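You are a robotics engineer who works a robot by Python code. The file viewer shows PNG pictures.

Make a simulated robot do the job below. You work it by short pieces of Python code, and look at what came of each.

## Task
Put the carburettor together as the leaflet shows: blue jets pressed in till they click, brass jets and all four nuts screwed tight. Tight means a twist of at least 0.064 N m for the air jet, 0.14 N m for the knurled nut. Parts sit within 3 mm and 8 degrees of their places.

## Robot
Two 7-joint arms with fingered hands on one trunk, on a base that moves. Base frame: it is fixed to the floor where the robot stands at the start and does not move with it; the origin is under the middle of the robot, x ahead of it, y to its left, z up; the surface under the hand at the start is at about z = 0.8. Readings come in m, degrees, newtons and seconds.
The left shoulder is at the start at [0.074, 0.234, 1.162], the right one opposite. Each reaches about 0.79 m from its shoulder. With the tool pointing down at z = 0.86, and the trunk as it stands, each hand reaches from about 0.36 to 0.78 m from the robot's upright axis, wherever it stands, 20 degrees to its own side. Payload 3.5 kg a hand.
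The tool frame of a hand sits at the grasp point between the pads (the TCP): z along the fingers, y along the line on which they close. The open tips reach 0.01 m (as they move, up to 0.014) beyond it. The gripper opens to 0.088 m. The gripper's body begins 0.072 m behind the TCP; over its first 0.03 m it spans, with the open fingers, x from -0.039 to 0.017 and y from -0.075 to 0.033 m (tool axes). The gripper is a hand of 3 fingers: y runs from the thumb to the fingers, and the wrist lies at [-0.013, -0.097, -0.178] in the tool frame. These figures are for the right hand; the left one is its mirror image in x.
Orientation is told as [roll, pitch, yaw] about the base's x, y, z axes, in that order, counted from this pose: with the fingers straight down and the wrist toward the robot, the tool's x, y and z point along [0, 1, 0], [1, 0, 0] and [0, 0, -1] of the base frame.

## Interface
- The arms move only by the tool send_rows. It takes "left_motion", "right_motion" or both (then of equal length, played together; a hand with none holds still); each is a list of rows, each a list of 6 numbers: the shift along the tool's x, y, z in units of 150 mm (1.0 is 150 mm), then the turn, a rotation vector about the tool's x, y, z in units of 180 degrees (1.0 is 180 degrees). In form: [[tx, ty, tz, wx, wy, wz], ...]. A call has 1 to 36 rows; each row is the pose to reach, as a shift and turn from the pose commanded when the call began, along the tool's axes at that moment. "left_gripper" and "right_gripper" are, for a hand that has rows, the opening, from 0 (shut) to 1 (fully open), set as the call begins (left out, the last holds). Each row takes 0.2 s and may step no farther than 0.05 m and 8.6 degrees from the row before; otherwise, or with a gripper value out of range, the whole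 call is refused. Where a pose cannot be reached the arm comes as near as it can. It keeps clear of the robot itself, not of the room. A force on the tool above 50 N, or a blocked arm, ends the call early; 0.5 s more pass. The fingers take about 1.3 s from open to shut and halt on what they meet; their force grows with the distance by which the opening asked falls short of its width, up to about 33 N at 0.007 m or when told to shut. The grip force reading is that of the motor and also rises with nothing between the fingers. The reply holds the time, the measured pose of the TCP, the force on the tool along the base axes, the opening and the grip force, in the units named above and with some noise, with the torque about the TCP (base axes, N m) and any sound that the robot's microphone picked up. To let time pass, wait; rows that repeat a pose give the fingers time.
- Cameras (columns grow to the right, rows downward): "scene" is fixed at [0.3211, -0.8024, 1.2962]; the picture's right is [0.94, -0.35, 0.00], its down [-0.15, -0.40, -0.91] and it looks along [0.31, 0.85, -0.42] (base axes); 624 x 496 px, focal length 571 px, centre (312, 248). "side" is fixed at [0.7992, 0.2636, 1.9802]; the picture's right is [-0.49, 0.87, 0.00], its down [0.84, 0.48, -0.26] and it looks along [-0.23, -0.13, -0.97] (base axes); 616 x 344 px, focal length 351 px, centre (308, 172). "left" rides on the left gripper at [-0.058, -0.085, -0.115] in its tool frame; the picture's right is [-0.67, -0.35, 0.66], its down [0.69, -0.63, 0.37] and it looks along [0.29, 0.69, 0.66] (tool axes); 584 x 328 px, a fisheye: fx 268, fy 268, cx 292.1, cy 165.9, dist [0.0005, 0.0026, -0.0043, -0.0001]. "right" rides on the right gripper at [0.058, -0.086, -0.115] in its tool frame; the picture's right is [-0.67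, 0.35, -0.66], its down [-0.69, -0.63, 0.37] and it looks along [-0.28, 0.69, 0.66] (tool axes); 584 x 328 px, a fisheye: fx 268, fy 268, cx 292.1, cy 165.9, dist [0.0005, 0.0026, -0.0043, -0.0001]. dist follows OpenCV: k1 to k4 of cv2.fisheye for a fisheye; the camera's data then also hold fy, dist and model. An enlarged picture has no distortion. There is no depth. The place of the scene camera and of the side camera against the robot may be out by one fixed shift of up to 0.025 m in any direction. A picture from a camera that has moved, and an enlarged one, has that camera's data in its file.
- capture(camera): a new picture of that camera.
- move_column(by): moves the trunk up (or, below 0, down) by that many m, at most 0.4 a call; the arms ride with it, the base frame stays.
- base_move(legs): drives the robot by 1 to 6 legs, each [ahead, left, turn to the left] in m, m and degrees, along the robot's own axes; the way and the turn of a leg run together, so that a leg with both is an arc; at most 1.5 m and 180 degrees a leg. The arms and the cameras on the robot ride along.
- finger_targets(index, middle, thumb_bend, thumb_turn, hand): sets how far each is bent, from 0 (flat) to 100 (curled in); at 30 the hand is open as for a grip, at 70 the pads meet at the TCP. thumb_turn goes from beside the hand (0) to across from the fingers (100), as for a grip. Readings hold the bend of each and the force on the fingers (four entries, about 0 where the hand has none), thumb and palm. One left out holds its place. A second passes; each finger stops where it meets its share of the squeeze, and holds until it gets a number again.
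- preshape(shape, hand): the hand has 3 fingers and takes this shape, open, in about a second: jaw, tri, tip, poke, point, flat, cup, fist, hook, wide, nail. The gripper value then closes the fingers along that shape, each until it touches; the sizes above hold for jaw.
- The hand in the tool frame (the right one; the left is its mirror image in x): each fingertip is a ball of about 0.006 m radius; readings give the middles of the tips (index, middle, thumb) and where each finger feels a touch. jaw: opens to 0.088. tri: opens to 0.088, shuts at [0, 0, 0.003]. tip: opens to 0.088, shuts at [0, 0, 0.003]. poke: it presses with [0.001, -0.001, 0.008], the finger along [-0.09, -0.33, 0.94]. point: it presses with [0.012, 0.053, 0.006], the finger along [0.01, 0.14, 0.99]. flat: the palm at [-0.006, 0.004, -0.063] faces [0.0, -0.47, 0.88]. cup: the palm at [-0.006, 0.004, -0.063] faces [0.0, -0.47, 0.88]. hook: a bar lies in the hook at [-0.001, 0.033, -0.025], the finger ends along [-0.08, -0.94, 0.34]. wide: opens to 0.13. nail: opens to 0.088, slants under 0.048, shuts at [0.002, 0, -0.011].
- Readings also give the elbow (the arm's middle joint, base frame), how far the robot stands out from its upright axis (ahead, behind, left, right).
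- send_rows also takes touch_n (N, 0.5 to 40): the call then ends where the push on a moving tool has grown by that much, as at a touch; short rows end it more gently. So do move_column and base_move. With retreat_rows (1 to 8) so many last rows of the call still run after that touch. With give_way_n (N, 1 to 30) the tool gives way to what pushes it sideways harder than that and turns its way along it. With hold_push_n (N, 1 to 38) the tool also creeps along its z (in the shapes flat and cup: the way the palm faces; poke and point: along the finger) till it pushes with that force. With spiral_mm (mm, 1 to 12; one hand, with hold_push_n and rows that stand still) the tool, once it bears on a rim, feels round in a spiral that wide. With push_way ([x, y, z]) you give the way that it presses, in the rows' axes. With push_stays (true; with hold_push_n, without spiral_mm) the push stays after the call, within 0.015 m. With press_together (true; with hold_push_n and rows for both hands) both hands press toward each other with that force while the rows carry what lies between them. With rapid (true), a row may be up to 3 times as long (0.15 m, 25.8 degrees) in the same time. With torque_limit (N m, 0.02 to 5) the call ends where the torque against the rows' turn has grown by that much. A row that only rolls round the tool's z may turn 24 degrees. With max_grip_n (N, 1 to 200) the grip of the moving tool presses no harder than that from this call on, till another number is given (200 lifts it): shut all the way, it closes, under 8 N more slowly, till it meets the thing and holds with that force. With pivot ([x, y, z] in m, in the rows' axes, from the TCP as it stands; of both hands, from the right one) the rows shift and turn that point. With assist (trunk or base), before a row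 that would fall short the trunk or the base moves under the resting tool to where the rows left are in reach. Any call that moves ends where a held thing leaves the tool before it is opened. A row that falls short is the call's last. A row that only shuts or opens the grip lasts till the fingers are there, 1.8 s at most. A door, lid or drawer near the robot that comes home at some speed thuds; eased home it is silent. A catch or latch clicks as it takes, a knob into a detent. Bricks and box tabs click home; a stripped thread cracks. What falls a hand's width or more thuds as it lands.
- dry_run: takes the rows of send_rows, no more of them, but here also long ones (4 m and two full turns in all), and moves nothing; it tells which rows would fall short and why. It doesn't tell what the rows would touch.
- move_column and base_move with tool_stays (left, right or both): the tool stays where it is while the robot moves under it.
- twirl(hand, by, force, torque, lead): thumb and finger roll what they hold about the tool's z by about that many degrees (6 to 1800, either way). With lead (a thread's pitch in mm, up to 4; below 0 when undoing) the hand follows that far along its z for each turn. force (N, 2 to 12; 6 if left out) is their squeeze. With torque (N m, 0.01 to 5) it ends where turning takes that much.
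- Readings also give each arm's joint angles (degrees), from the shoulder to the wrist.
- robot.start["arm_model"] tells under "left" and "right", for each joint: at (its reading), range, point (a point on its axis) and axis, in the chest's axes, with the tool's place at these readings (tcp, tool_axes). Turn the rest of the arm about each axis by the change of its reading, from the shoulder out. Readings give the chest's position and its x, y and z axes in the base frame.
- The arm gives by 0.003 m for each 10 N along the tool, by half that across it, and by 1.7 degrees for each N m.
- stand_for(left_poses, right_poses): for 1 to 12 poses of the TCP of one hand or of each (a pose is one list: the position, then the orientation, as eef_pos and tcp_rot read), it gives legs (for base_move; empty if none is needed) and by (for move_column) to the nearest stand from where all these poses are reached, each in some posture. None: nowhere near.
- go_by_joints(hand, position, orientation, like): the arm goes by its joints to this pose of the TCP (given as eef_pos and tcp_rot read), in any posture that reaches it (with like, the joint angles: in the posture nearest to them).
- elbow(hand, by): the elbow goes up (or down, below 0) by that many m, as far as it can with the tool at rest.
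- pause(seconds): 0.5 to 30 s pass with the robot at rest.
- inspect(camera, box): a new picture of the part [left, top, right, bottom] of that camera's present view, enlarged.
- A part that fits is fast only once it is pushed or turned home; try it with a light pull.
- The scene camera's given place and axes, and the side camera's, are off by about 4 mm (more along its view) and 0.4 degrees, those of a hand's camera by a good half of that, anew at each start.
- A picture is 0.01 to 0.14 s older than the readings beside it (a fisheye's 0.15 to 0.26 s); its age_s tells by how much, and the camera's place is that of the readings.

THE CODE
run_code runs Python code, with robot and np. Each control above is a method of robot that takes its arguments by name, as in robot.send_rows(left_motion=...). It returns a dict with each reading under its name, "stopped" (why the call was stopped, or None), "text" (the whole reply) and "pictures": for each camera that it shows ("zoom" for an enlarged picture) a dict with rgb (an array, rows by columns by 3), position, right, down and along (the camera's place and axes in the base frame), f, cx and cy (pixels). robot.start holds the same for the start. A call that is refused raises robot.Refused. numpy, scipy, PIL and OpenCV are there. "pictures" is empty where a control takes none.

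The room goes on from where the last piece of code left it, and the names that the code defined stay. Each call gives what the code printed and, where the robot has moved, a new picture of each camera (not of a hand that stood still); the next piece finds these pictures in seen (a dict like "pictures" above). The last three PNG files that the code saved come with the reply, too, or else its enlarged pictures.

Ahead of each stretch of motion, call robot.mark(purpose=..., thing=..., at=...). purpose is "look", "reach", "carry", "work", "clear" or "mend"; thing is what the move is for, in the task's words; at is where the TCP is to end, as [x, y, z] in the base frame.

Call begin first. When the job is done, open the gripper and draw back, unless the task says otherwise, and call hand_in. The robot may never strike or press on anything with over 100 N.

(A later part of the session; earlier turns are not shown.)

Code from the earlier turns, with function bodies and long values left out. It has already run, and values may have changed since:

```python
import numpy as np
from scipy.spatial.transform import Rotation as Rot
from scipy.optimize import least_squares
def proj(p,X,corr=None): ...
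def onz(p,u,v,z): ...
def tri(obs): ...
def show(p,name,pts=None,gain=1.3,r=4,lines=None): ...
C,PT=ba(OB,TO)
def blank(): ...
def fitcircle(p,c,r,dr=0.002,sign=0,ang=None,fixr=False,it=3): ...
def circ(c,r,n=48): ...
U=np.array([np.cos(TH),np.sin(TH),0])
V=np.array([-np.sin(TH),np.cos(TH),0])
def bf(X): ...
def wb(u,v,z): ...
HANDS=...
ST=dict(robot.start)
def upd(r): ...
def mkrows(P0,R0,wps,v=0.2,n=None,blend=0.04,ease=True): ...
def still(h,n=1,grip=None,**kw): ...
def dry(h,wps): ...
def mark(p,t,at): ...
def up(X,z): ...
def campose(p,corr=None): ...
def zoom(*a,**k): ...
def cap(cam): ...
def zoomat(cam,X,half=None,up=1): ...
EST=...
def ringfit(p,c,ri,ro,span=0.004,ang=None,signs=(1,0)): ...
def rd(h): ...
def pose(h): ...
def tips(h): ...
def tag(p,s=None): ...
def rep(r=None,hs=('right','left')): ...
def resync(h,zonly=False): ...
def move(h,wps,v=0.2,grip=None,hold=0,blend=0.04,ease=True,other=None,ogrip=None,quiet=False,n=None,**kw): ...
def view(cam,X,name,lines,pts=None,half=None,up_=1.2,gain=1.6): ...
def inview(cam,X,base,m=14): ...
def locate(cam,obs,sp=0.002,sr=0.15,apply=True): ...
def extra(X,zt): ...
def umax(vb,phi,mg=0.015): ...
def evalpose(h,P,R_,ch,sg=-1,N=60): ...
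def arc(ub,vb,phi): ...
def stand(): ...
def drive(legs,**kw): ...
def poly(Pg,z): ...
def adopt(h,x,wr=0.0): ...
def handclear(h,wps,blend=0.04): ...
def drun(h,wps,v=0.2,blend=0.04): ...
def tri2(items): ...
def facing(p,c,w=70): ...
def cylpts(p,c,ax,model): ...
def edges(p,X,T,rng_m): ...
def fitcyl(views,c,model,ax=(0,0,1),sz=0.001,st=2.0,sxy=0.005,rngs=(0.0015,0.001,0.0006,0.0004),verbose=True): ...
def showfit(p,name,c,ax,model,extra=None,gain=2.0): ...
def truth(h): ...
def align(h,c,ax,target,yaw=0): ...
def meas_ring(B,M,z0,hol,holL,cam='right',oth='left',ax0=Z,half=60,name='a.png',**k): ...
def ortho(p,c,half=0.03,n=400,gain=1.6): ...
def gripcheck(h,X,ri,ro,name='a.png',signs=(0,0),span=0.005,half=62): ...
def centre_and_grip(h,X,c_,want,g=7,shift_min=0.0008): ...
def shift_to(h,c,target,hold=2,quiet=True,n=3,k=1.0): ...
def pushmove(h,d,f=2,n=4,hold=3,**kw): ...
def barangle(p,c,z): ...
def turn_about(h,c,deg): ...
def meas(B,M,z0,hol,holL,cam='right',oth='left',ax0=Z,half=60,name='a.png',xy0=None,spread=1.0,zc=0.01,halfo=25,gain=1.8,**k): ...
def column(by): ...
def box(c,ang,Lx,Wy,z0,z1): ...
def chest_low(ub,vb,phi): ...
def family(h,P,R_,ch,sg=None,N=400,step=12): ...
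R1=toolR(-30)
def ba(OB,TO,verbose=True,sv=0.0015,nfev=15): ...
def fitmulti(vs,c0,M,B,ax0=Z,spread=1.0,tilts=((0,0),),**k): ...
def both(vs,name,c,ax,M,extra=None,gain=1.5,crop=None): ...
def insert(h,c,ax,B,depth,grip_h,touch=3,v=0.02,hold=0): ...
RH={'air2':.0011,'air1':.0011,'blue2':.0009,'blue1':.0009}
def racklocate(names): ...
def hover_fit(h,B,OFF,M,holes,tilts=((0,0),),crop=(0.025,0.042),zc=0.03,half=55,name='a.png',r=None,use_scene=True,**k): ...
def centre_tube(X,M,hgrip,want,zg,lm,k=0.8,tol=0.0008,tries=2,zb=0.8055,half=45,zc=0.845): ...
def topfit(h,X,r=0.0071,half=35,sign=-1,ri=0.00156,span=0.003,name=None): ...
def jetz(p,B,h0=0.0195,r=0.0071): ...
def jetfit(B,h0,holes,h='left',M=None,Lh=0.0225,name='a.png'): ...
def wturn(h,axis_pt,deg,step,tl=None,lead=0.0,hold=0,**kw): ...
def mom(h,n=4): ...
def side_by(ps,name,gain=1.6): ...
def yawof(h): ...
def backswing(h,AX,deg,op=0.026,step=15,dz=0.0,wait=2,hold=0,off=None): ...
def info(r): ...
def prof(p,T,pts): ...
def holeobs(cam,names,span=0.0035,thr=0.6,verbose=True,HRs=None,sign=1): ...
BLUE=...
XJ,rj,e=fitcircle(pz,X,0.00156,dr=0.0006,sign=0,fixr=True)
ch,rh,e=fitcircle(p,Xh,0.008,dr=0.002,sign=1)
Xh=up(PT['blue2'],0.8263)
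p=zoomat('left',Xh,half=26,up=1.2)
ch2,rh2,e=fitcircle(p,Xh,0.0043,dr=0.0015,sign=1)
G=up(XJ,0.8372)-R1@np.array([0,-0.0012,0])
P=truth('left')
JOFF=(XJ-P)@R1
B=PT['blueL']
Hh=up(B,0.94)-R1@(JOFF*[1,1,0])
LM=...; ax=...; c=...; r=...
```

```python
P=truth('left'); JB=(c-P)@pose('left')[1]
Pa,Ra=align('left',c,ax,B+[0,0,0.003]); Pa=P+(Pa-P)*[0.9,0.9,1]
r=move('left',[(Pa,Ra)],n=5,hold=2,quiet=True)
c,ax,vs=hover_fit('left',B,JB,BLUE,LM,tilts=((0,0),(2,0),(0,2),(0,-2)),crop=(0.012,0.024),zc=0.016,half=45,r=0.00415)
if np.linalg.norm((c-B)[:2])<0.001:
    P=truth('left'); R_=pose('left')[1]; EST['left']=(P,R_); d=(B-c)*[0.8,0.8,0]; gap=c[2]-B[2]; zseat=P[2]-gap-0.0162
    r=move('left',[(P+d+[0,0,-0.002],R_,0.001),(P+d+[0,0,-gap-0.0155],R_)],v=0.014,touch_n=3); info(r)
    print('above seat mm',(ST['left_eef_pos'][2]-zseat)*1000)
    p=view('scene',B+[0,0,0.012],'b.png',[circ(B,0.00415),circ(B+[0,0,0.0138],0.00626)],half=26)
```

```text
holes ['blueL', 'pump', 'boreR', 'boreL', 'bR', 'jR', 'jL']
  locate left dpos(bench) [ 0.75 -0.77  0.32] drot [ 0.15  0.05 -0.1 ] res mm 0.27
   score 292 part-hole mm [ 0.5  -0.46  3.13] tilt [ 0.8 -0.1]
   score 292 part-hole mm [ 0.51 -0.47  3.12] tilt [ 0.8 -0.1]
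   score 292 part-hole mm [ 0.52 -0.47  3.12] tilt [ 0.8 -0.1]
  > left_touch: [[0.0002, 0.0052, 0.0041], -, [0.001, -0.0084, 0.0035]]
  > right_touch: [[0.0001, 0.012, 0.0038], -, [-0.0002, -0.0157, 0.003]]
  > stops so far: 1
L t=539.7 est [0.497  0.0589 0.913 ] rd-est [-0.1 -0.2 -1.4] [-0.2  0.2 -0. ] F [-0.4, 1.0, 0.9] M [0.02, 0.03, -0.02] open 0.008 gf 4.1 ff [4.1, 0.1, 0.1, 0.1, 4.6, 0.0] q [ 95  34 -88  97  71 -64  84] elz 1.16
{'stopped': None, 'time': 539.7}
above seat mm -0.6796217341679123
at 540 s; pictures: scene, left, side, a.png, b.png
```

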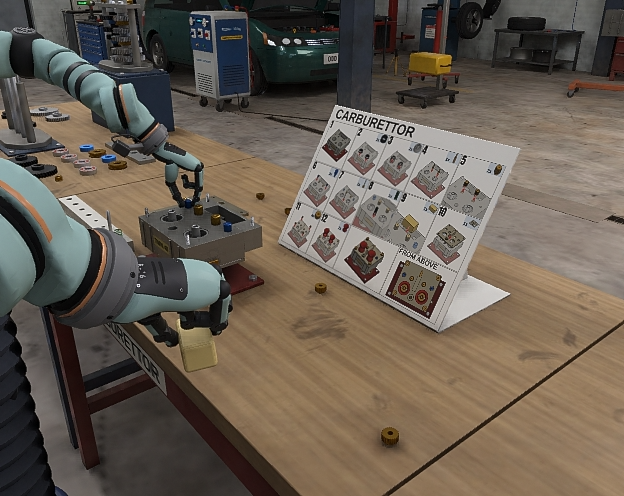

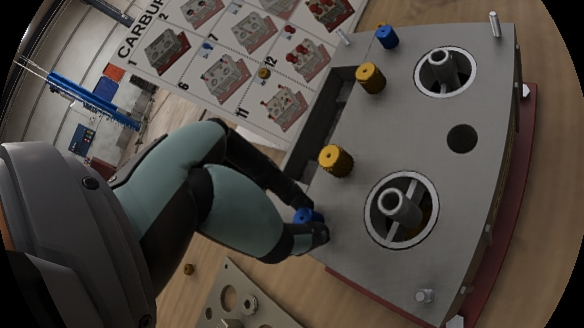

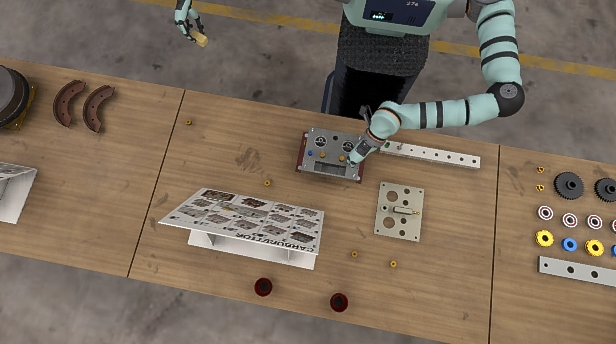

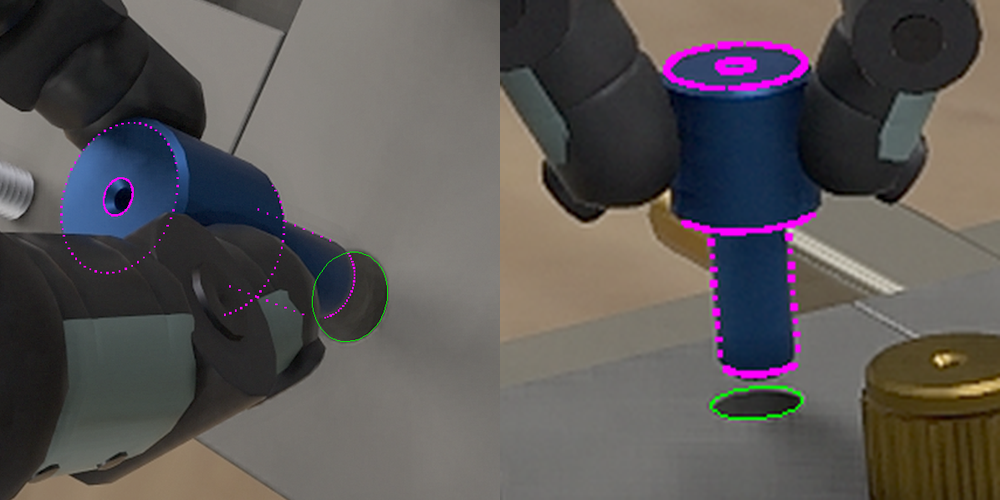

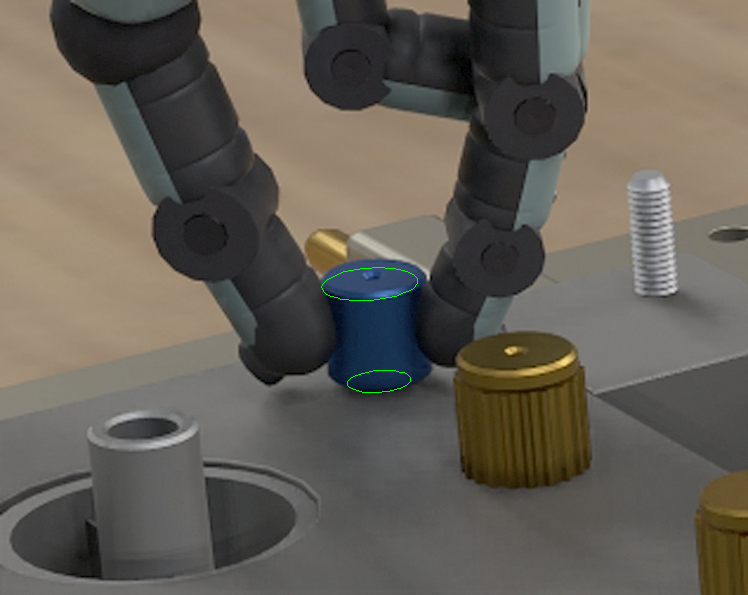

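```python
P,R_=pose('left')
mark('work','blue jet',P+[0,0,-0.002])
r=move('left',[(P+[0,0,-0.0045],R_)],n=7,grip=0,max_grip_n=12,touch_n=12); info(r)
p=view('scene',B+[0,0,0.012],'b.png',[circ(B,0.00415),circ(B+[0,0,0.0138],0.00626)],half=26)
```

```text
> left_touch: [[-0.0002, 0.0051, 0.0044], -, [-0.0009, -0.0098, 0.0045]]
  > right_touch: [[0.0, 0.0113, 0.0028], -, [-0.0001, -0.0158, 0.0032]]
  > heard: snap
  > stops so far: 1
L t=541.2 est [0.497  0.0589 0.9085] rd-est [-1.6 -0.4  2.2] [-0.1  0.   0.1] F [-0.8, 0.8, 9.5] M [-0.02, 0.07, 0.01] open 0.0068 gf 11.8 ff [12.6, 0.1, 0.0, 0.0, 17.4, 0.0] q [ 95  34 -88  97  71 -64  84] elz 1.16
{'stopped': None, 'time': 541.2, 'heard': 'snap'}
at 541 s; pictures: scene, side, b.png
```

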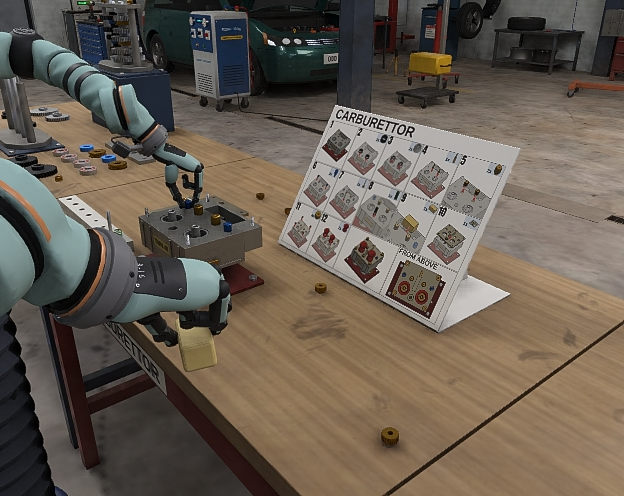

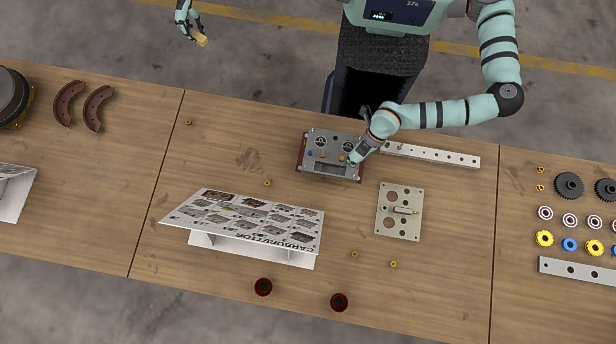

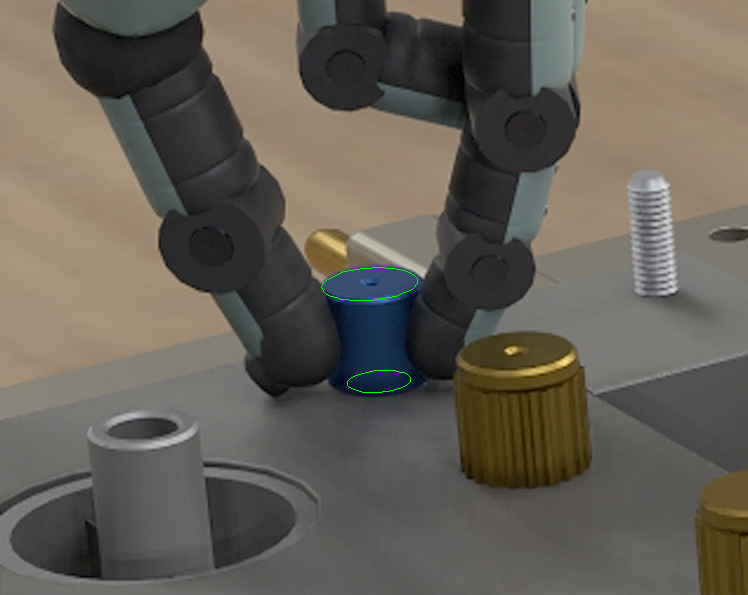

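```python
P,R_=pose('left')
r=move('left',[(P+[0,0,0.006],R_)],n=4,hold=2); info(r)
p=view('scene',B+[0,0,0.012],'b.png',[circ(B,0.00415),circ(B+[0,0,0.0138],0.00626)],half=26)
```

```text
> left_mean force: [1.05, -0.33, -2.29]
  > left_touch: [[-0.0004, 0.0053, 0.0042], -, [0.0005, -0.0088, 0.0028]]
  > right_touch: [[0.0001, 0.0117, 0.003], -, [0.0001, -0.016, 0.0032]]
  > stops so far: 1
L t=542.9 est [0.497  0.0589 0.9145] rd-est [-0.2 -0.5 -3. ] [-0.1  0.2 -0. ] F [0.7, 0.3, -2.1] M [0.02, 0.0, 0.01] open 0.0057 gf 9.8 ff [7.2, 0.1, 0.0, 0.0, 5.7, 0.0] q [ 95  35 -87  98  71 -64  85] elz 1.16
{'stopped': None, 'time': 542.9}
at 543 s; pictures: scene, side, b.png
```

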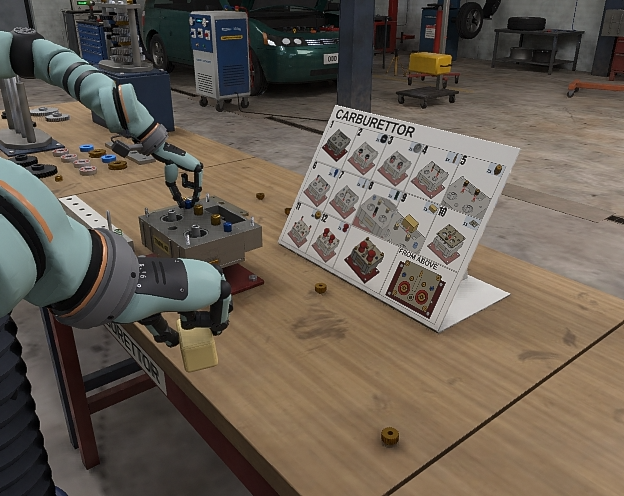

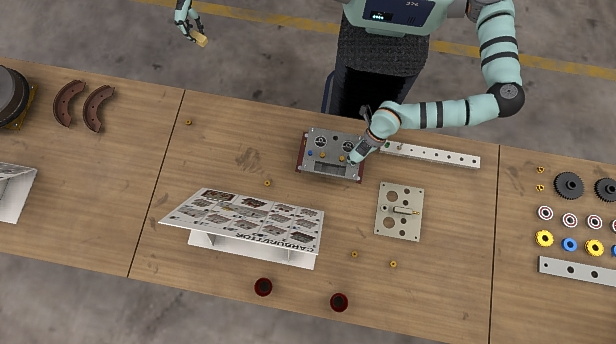

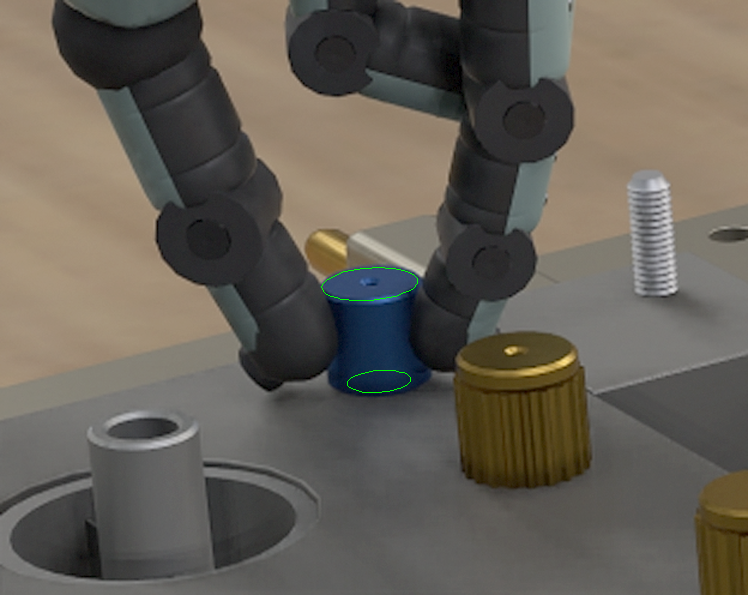

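```python
mark('clear','blue jet',up(pose('left')[0],0.95))
r=still('left',1,grip=0.026)
P,R_=pose('left'); X=PT['plunger']; G=up(X,0.8685)-R1@np.array([0,-0.0012,0])
wps=[(up(P,0.95),R_,0.02),(up(G,0.945),R1,0.04),(G,R1)]
mark('reach','plunger',G)
r=move('left',wps,v=0.2,hold=2)
x=racklocate(['rp','rs','rb2']); P=truth('left'); print((X-P)@R1*1000, ST['left_fingertips'])
PLG=[('s',0.0032,0.024,0.064)]
pz=zoomat('left',up(X,0.855),half=55,up=1.3)
c,ax=fitmulti([pz],up(X,0.8055),PLG,up(X,0.8055),sz=0.0003,st=0.7,sxy=0.0005); showfit(pz,'a.png',c,ax,PLG,gain=1.5)
print((c+ax*0.06-P)@R1*1000)
```

```text
> left_mean force: [0.35, -0.24, -0.83]
  > right_touch: [[0.0, 0.0126, 0.0029], -, [-0.0006, -0.0163, 0.0028]]
  > stops so far: 1
L t=544.4 est [0.497  0.0589 0.9145] rd-est [-0.9  0.9 -1.7] [-0.1  0.2  0.1] F [-0.4, 0.1, -0.6] M [-0.01, -0.03, -0.03] open 0.025 gf 0.0 ff [0.1, 0.1, 0.0, 0.0, 0.0, 0.0] q [ 95  35 -87  98  71 -64  85] elz 1.17
  > left_mean force: [0.13, 0.12, 0.35]
  > right_touch: [[-0.0002, 0.0121, 0.0024], -, [0.0021, -0.0162, 0.0025]]
  > stops so far: 1
L t=546.7 est [0.3966 0.2119 0.8685] rd-est [-0.5  3.7 -2.5] [ 0.2 -0.  -0. ] F [0.7, -0.1, -0.4] M [0.0, -0.01, 0.01] open 0.025 gf 0.1 ff [0.0, 0.0, 0.0, 0.0, 0.1, 0.1] q [ 81  63 -90 130  53 -64  91] elz 1.14
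    rp score 0.86 d [ 0.47 -1.39] res 0.06
    rs score 0.69 d [ 0.61 -1.89] res 0.11
  locate left dpos(bench) [ 0.58  1.46 -1.72] drot [0.01 0.02 0.02] res mm 0.05
[-1.5561 -0.9752 -8.5768] [[-0.0004, 0.0195, 0.0037], [0.0068, -0.004, -0.0397], [-0.0002, -0.0204, 0.0028]]
   score 65 part-hole mm [-1.78 -0.12 -0.01] tilt [-1.2 -0.1]
   score 41 part-hole mm [ 1.08 -0.15  0.  ] tilt [ 0.3 -0.1]
   score 41 part-hole mm [-0.6  -0.18 -0.  ] tilt [-0.9 -0.1]
[-3.2538 -3.5133  1.3004]
at 547 s; pictures: scene, left, side, a.png
```

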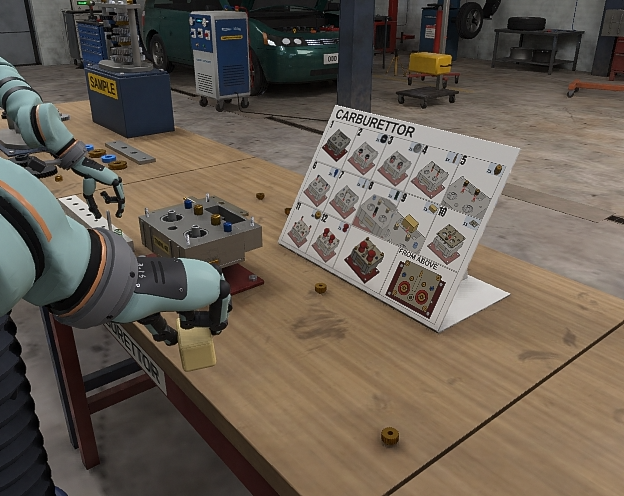

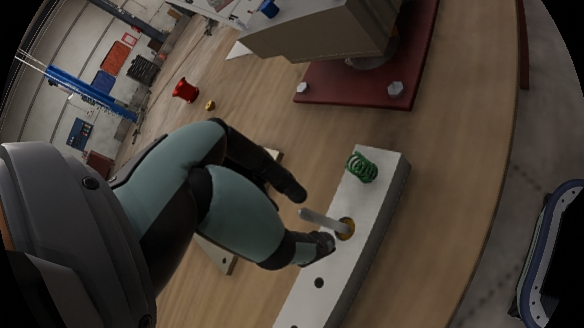

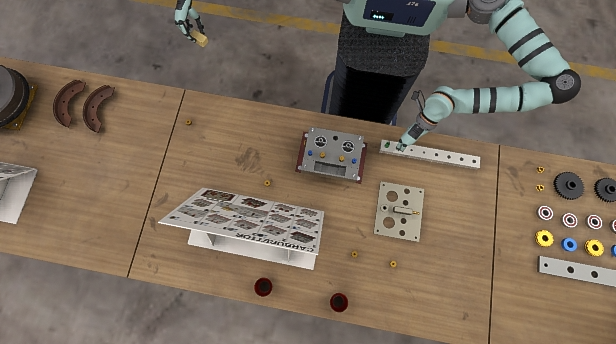

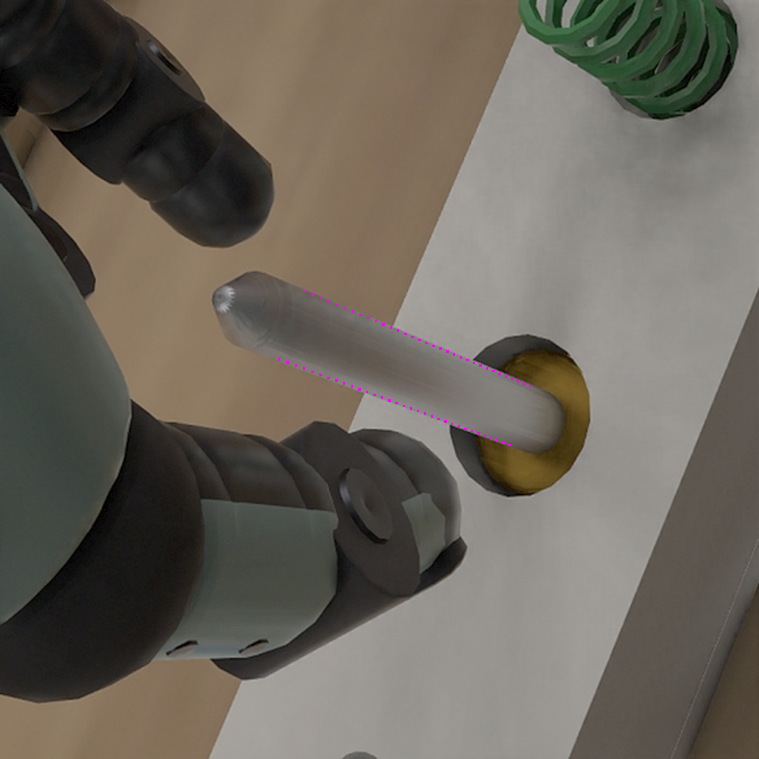

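```python
Tp=onz(pz,224,298,0.8754); print(bf(Tp),bf(X))
ps=view('scene',X,'b.png',[circ(X,0.001),circ(up(X,0.87),0.0033)],half=24)
Xr=(Tp+X)/2; P=truth('left'); EST['left']=(P,R1); print((Xr-P)@R1*1000)
```

```text
[0.3957 0.2124 0.8754] [0.3956 0.2125 0.8754]
[-1.5401 -0.9395 -8.5977]
at 547 s; pictures: b.png
```

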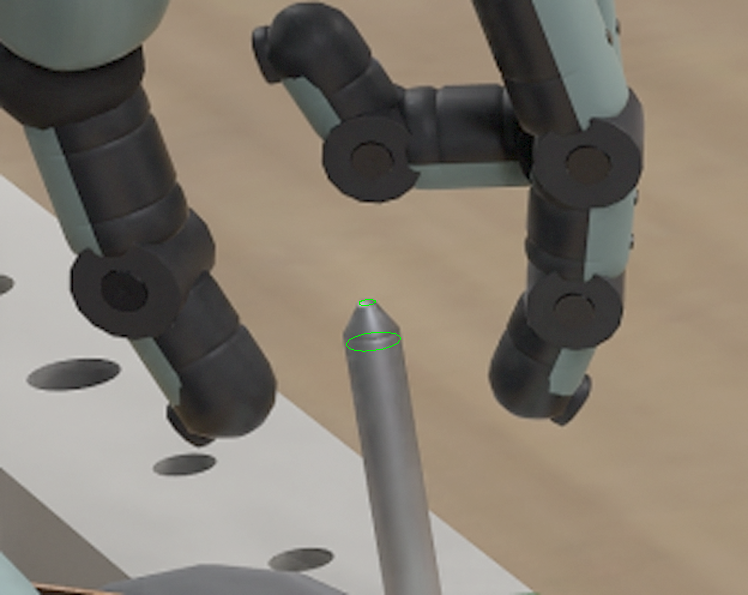

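```python
r=move('left',[(P+R1@np.array([-0.0012,0,0]),R1)],n=2,grip=0,hold=7,max_grip_n=7)
x=racklocate(['rp','rs','rb2']); P=truth('left'); EST['left']=(P,R1); print((Xr-P)@R1*1000, ST['left_fingertips'])
pz=view('left',up(X,0.86),'a.png',[circ(X,0.001)],half=50)
```

```text
> left_mean force: [0.16, 0.19, 0.02]
  > left_touch: [[-0.0009, 0.003, 0.0031], -, [0.0003, -0.0038, 0.0025]]
  > right_touch: [[0.0006, 0.0118, 0.0026], -, [-0.0006, -0.0156, 0.003]]
  > stops so far: 1
L t=549.7 est [0.3966 0.2123 0.8668] rd-est [-1.1  0.5 -1.5] [ 0.2 -0.1 -0. ] F [-0.1, -0.2, 0.6] M [0.0, -0.03, -0.02] open 0.0021 gf 7.1 ff [7.5, 0.0, 0.0, 0.1, 7.2, 0.1] q [ 81  63 -90 130  53 -64  91] elz 1.14
    rp score 0.86 d [0.07 1.11] res 0.03
    rs score 0.76 d [0.29 0.95] res 0.06
  locate left dpos(bench) [ 0.18 -1.1  -0.53] drot [0.01 0.02 0.03] res mm 0.08
[ 0.52   -1.6416 -9.1228] [[-0.0019, 0.0066, 0.0037], [0.0074, -0.0026, -0.0489], [-0.0001, -0.0082, 0.0021]]
at 550 s; pictures: scene, left, side, a.png
```

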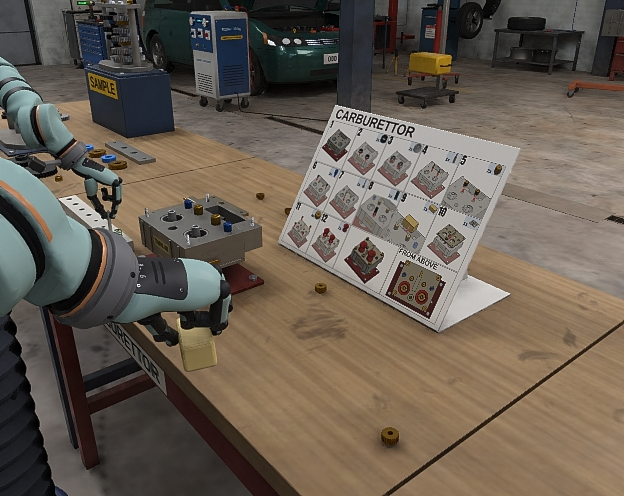

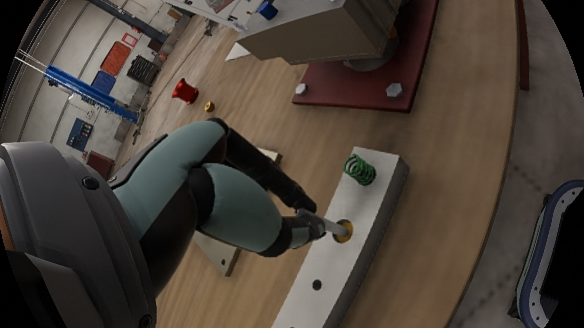

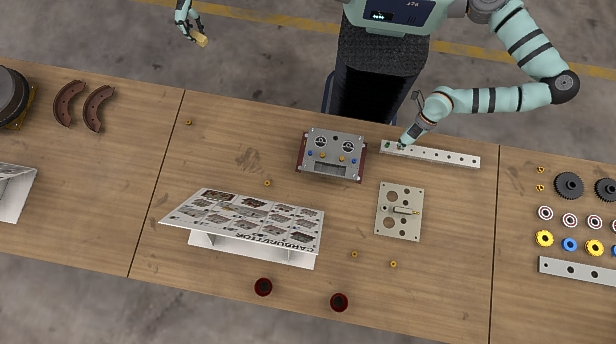

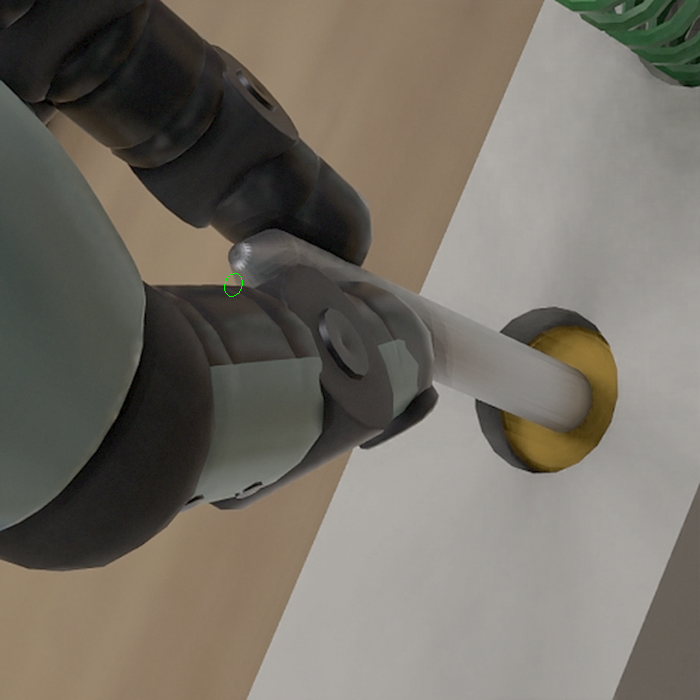

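```python
JOFF=(Xr-P)@R1; JB=np.array([0,-0.0008,JOFF[2]+0.07]); B=PT['pump']; Hh=up(B,0.975)-R1@(JB*[1,1,0])
mark('carry','plunger',up(Hh,0.93))
r=move('left',[(up(P,0.893),R1)],v=0.035)
if ST['left_finger forces'][0]>3 and not r['stopped']:
    wps=[(up(P,0.995),R1,0.04),(up(Hh,1.002),R1,0.02),(Hh,R1)]
    r=move('left',wps,v=0.16,hold=2)
    LM=['bR','bL','pump','boreR','boreL','jR','jL']
    o=holeobs('left',LM,span=0.005,verbose=False); print(list(o)); x=locate('left',o,sr=0.08)
    vs=[zoomat('left',B+[0,0,0.04],half=55,up=1.3),zoomat('scene',B+[0,0,0.042],half=44,up=1.3)]
    show(vs[0],'a.png',gain=1.5); show(vs[1],'b.png',gain=1.5)
```

```text
> left_touch: [[-0.0009, 0.003, 0.002], -, [-0.0003, -0.0041, 0.0033]]
  > right_touch: [[0.0004, 0.0122, 0.0028], -, [-0.0006, -0.0156, 0.0038]]
  > stops so far: 1
L t=551.2 est [0.3968 0.2112 0.893 ] rd-est [ 0.2  1.1 -0.8] [ 0.2 -0.1 -0. ] F [0.8, 0.1, -0.5] M [0.01, 0.01, 0.0] open 0.0019 gf 7.4 ff [7.0, 0.0, 0.0, 0.1, 7.0, 0.1] q [ 84  65 -89 132  59 -65  90] elz 1.17
  > left_mean force: [0.11, -0.11, -0.38]
  > left_touch: [[0.0018, 0.0022, 0.0029], -, [0.0006, -0.0039, 0.003]]
  > right_touch: [[-0.0003, 0.0121, 0.0031], -, [0.0001, -0.0154, 0.0027]]
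  > stops so far: 1
L t=554.7 est [ 0.429 -0.01   0.975] rd-est [-1.1 -0.4 -1. ] [ 0.2 -0.  -0.1] F [0.3, -0.7, -1.3] M [0.01, 0.01, 0.01] open 0.0012 gf 3.0 ff [2.8, 0.1, 0.1, 0.1, 2.9, 0.1] q [109  27 -87 102  83 -75  99] elz 1.22
['pump', 'boreR', 'boreL', 'bR', 'bL', 'jR']
  locate left dpos(bench) [-2.07 -1.31  1.19] drot [0.04 0.07 0.13] res mm 0.1
at 555 s; pictures: scene, left, side, a.png, b.png
```

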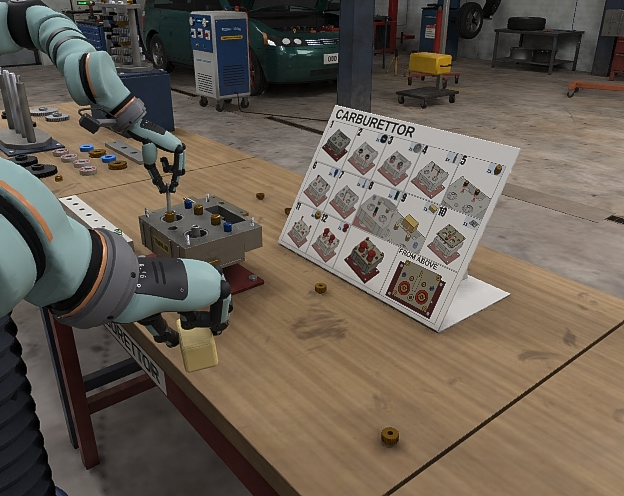

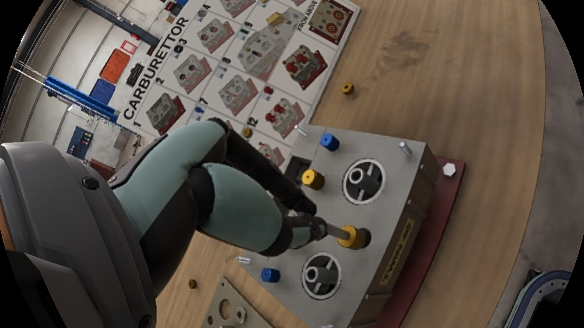

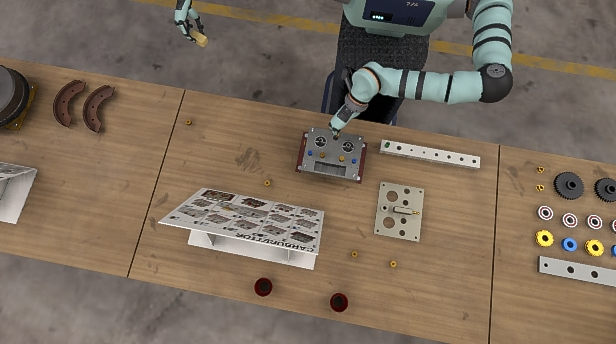

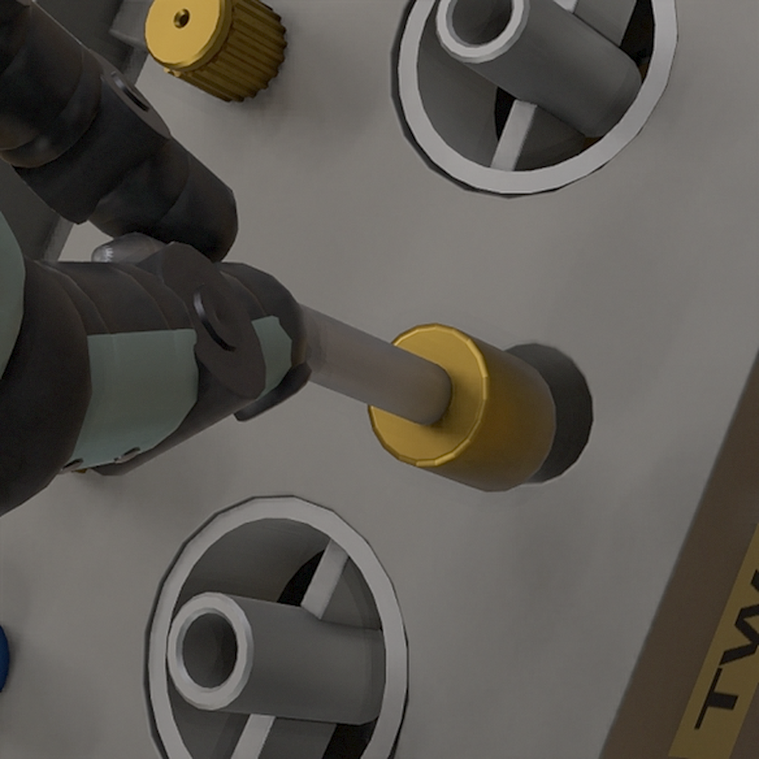

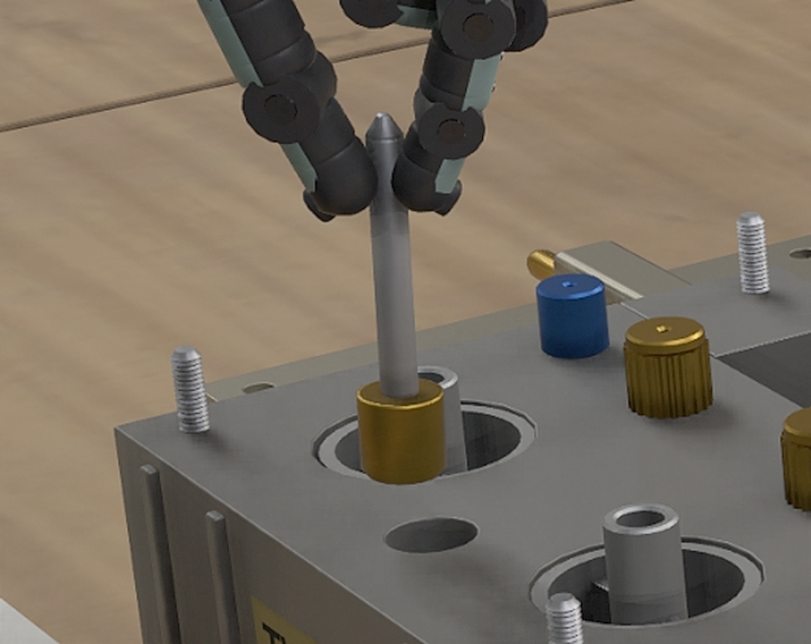

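```python
T,e=tri([(vs[0],103,257),(vs[1],382,115)]); print('top',bf(T-B)*1000,e)
prof(vs[1],T,dict(pl=(357,394),pr=(444,392),bl=(361,469),br=(445,466),rl=(377,330),rr=(415,330)))
PLG=[('s',0.0034,0.022,0.048),('s',0.0079,0.002,0.013),('c',0.0079,0.0004,1,70),('c',0.0074,0.0155,1,110)]
c,ax=fitmulti(vs,B+[0,0,T[2]-0.07-B[2]]+(T-B)*[1,1,0],PLG,B,tilts=((0,0),(2,0),(0,2),(-2,0),(0,-2)),spread=2.0)
both(vs,'a.png',c,ax,PLG,[circ(B,0.0086)],crop=(0.018,0.034))
```

```text
top [-0.4706  0.4621 82.7634] [np.float64(0.1), np.float64(0.1)]
pl -9.9 -53.4
pr 5.8 -54.5
bl -10.7 -68.3
br 4.5 -69.3
rl -5.0 -41.2
rr 1.8 -41.8
   score 225 part-hole mm [-3.48  1.97 12.95] tilt [ 3.2 -1. ]
   score 224 part-hole mm [-3.49  1.95 12.97] tilt [ 3.2 -0.9]
   score 223 part-hole mm [-3.48  1.98 12.95] tilt [ 3.2 -1. ]
at 555 s; pictures: a.png
```

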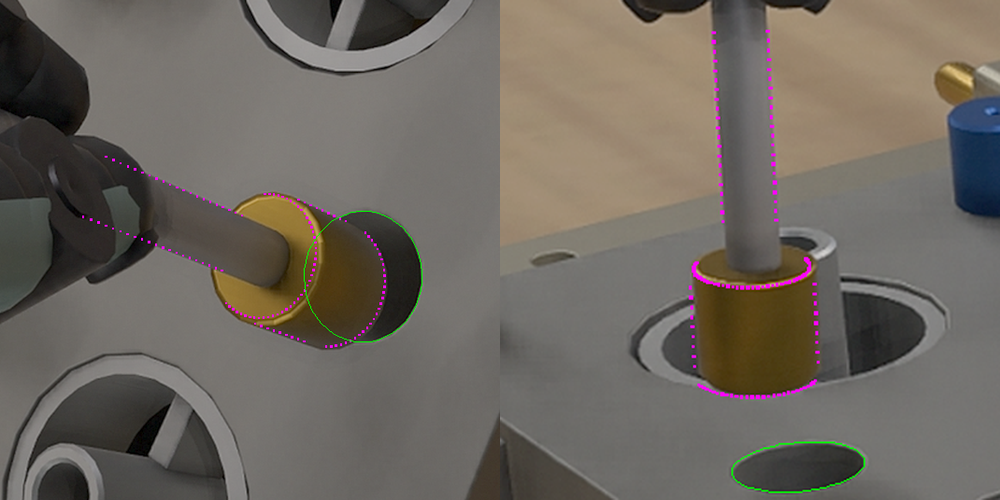

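```python
PLG=[('s',0.0034,0.022,0.048),('s',0.0077,0.002,0.013),('c',0.0075,0.0002,1,70),('c',0.0073,0.0155,1,110)]
P=truth('left'); JB=(c-P)@pose('left')[1]
Pa,Ra=align('left',c,ax,B+[0,0,0.003])
r=move('left',[(Pa,Ra)],n=5,hold=2)
c,ax,vs=hover_fit('left',B,JB,PLG,LM,tilts=((0,0),(2,0),(0,2),(0,-2),(-2,0)),crop=(0.016,0.032),zc=0.025,half=45,r=0.0086,spread=1.5)
```

```text
STOPPED: stopped in row 6 (left hand): the held thing left the tool; the commanded pose is now the measured one
  > right_touch: [[-0.0007, 0.0126, 0.0032], -, [0.0012, -0.0166, 0.0029]]
  > stops so far: 1
  > stopped in row 6 (left hand): the held thing left the tool; the commanded pose is now the measured one
L t=556.2 est [ 0.4259 -0.0109  0.9659] rd-est [0. 0. 0.] [0. 0. 0.] F [-0.2, 0.8, 0.2] M [0.0, -0.01, 0.0] open 0.0028 gf 5.1 ff [0.0, 0.0, 0.0, 0.1, 0.1, 0.0] q [108  26 -88 104  77 -75 103] elz 1.21
   holes ['boreR', 'boreL', 'bR', 'bL', 'jR']
  locate left dpos(bench) [ 1.59 -1.37  1.3 ] drot [ 0.   -0.07 -0.01] res mm 0.16
   score 117 part-hole mm [-2.87  0.56  3.02] tilt [ 2.3 -0.1]
   score 114 part-hole mm [-2.95  0.18  3.66] tilt [ 2.1 -1.8]
   score 108 part-hole mm [-2.56  0.67  2.85] tilt [2.8 1.7]
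at 556 s; pictures: scene, left, side, a.png
```

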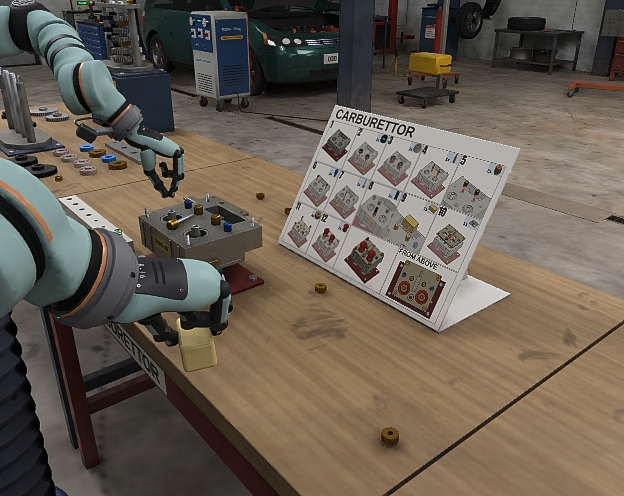

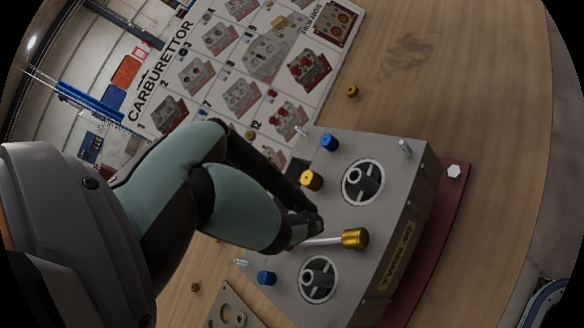

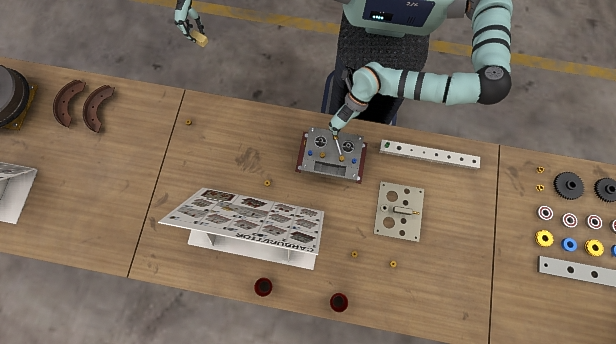

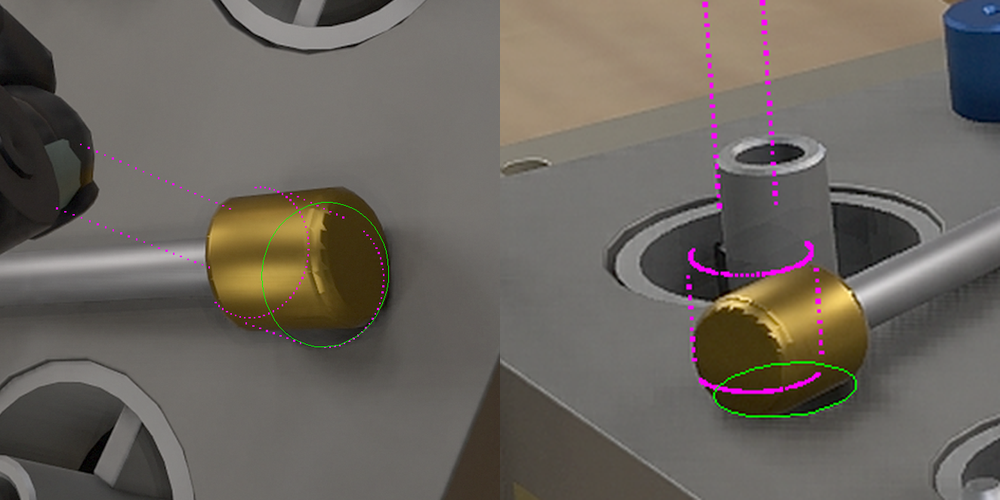

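```python
mark('mend','plunger',pose('left')[0])
r=upd(robot.pause(seconds=0.5)); info(r); print(ST['left_fingertips'])
o=holeobs('left',['bR','bL','boreR','boreL','jR'],span=0.005,verbose=False); print(list(o)); x=locate('left',o,sr=0.08)
Cc=wb(0.455,0.003,0.91)
vs=[zoomat('left',Cc,half=62,up=1.4),zoomat('scene',Cc,half=38,up=1.4),zoomat('side',Cc,half=30,up=1.4)]
for p,n in zip(vs,'abc'): show(p,n+'.png',gain=1.5)
```

```text
{'stopped': None, 'time': 556.7}
[[-0.0009, 0.0048, 0.004], [0.0088, -0.0041, -0.0424], [0.0002, -0.006, 0.0037]]
['boreR', 'boreL', 'bR', 'bL', 'jR']
  locate left dpos(bench) [ 1.07 -0.92  1.  ] drot [ 0.   -0.07 -0.  ] res mm 0.15
at 557 s; pictures: scene, side, a.png, b.png, c.png
```

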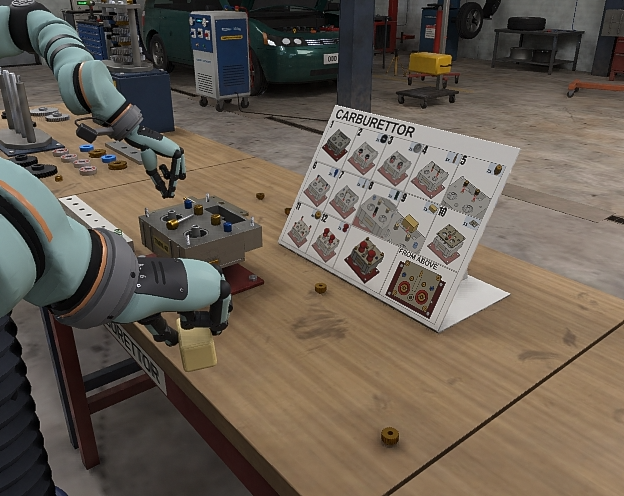

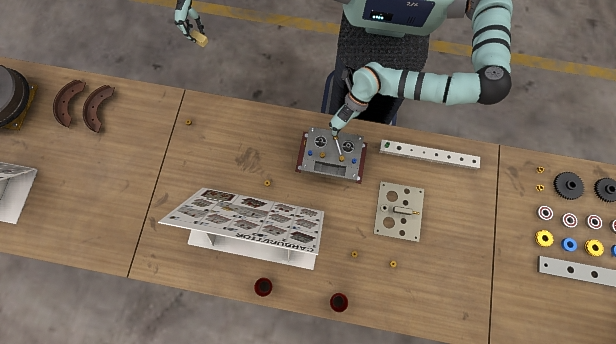

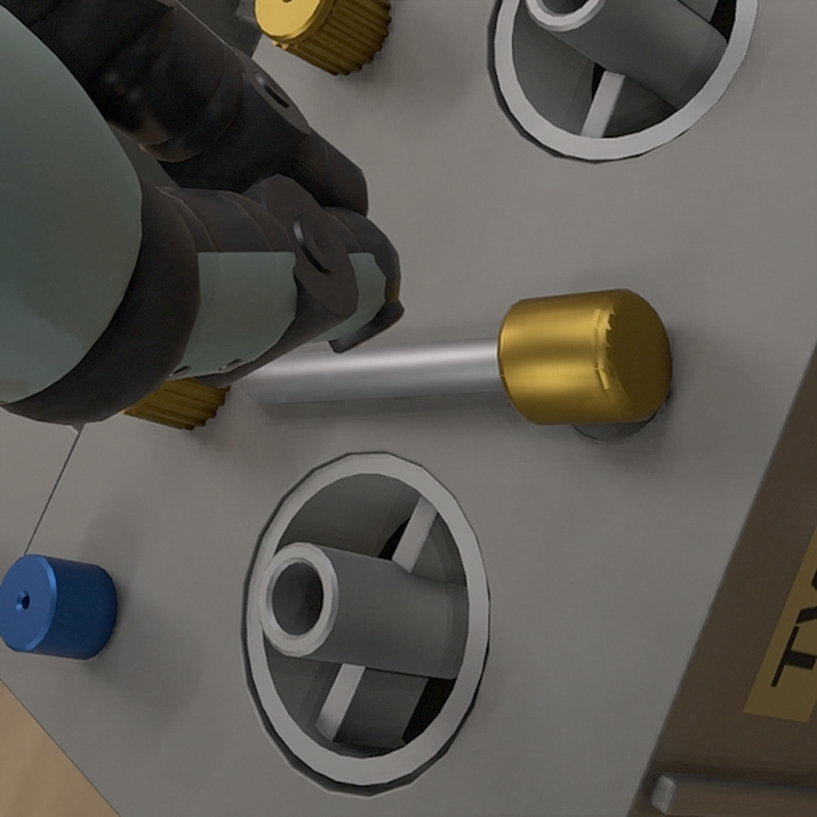

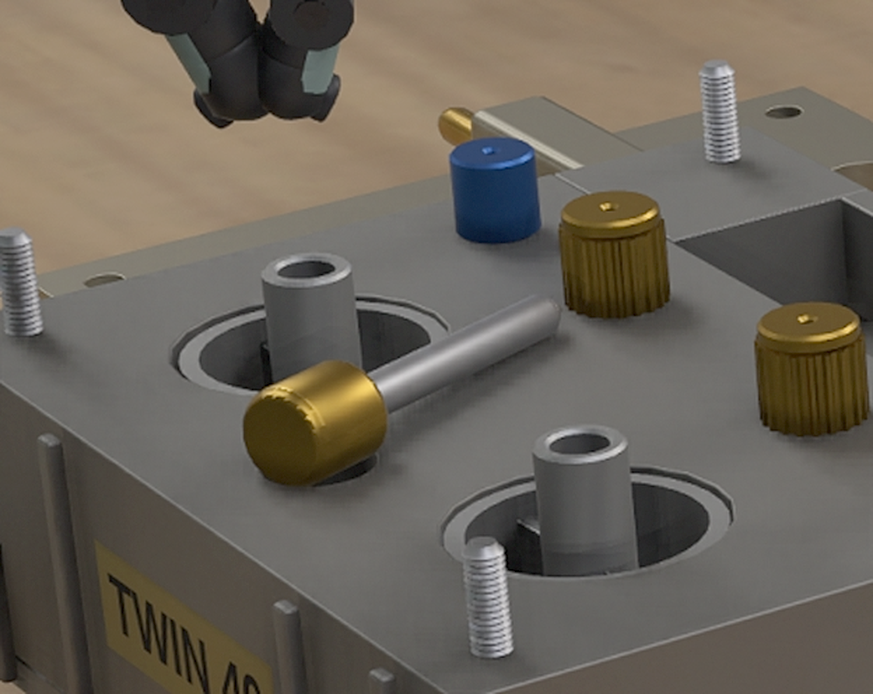

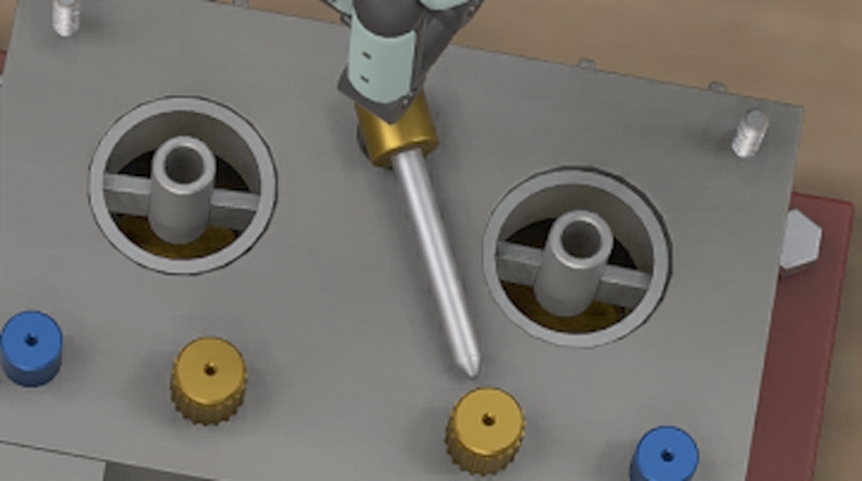

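```python
def fitgen(views,c,ax,model,sp=0.004,sa=6,rngs=(0.0015,0.001,0.0006,0.0004)):
    c=np.array(c,float); ax=np.array(ax,float); ax/=np.linalg.norm(ax); c0=c.copy(); a0=ax.copy()
    for rg in rngs:
        e1=np.cross(ax,[0.3,0.5,0.81]); e1/=np.linalg.norm(e1); e2=np.cross(ax,e1); data=[]
        for i,p in enumerate(views):
            X,T=cylpts(p,c,ax,model[i] if isinstance(model,dict) else model); data.append((p,X-c,*edges(p,X,T,rg)))
        def g(x):
            Rm=Rot.from_rotvec(e1*x[3]+e2*x[4]).as_matrix()
            a=np.concatenate([((proj(p,c+x[:3]+Xl@Rm.T)-E)*n).sum(1)/sc/max(0.00012,rg/6)*w for p,Xl,E,n,w,sc in data])
            return np.r_[np.sign(a)*np.sqrt(np.log1p(a*a))*0.6,(c+x[:3]-c0)/sp,(Rm@ax-a0)/np.radians(sa)]
        s=least_squares(g,np.zeros(5),x_scale=[1e-3]*3+[0.03]*2,max_nfev=15); c=c+s.x[:3]; ax=Rot.from_rotvec(e1*s.x[3]+e2*s.x[4]).apply(ax)
    return c,ax
tipP,e=tri([(vs[2],473,377),(vs[1],562,309)]); print(bf(tipP),e)
botP,e=tri([(vs[0],637,358),(vs[1],280,440)]); print(bf(botP),e, np.linalg.norm(tipP-botP))
PLH=[('s',0.0034,0.019,0.06),('s',0.0077,0.002,0.013),('c',0.0075,0.0002,1,70),('c',0.0075,0.0153,-1,70)]
cP,aP=fitgen(vs,botP,tipP-botP,PLH); print(bf(cP),bf(aP),np.degrees(np.arctan2(aP@V,aP@U)),np.degrees(np.arcsin(aP[2])))
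both(vs,'a.png',cP,aP,PLH,[circ(B,0.0086)],crop=(0.03,0.045))
print(HANDS)
```

```text
[0.4836 0.0165 0.9048] [np.float64(0.48), np.float64(0.48)]
[ 0.4212 -0.0128  0.9082] [np.float64(0.0), np.float64(0.0)] 0.06891350162814897
[ 0.4211 -0.0131  0.9078] [ 0.9     0.4341 -0.0401] 25.74769246141953 -2.2972107679102467
[[ 0.     0.04   0.     0.012]
 [ 0.    -0.04   0.     0.012]
 [ 0.     0.045 -0.03   0.02 ]
 [ 0.    -0.04  -0.035  0.015]
 [-0.003  0.02  -0.07   0.025]
 [ 0.    -0.04  -0.07   0.022]
 [-0.01  -0.02  -0.095  0.035]
 [-0.012 -0.05  -0.12   0.04 ]
 [-0.013 -0.075 -0.15   0.045]
 [ 0.058 -0.086 -0.115  0.025]
 [ 0.03  -0.08  -0.125  0.02 ]]
at 557 s; pictures: a.png
```

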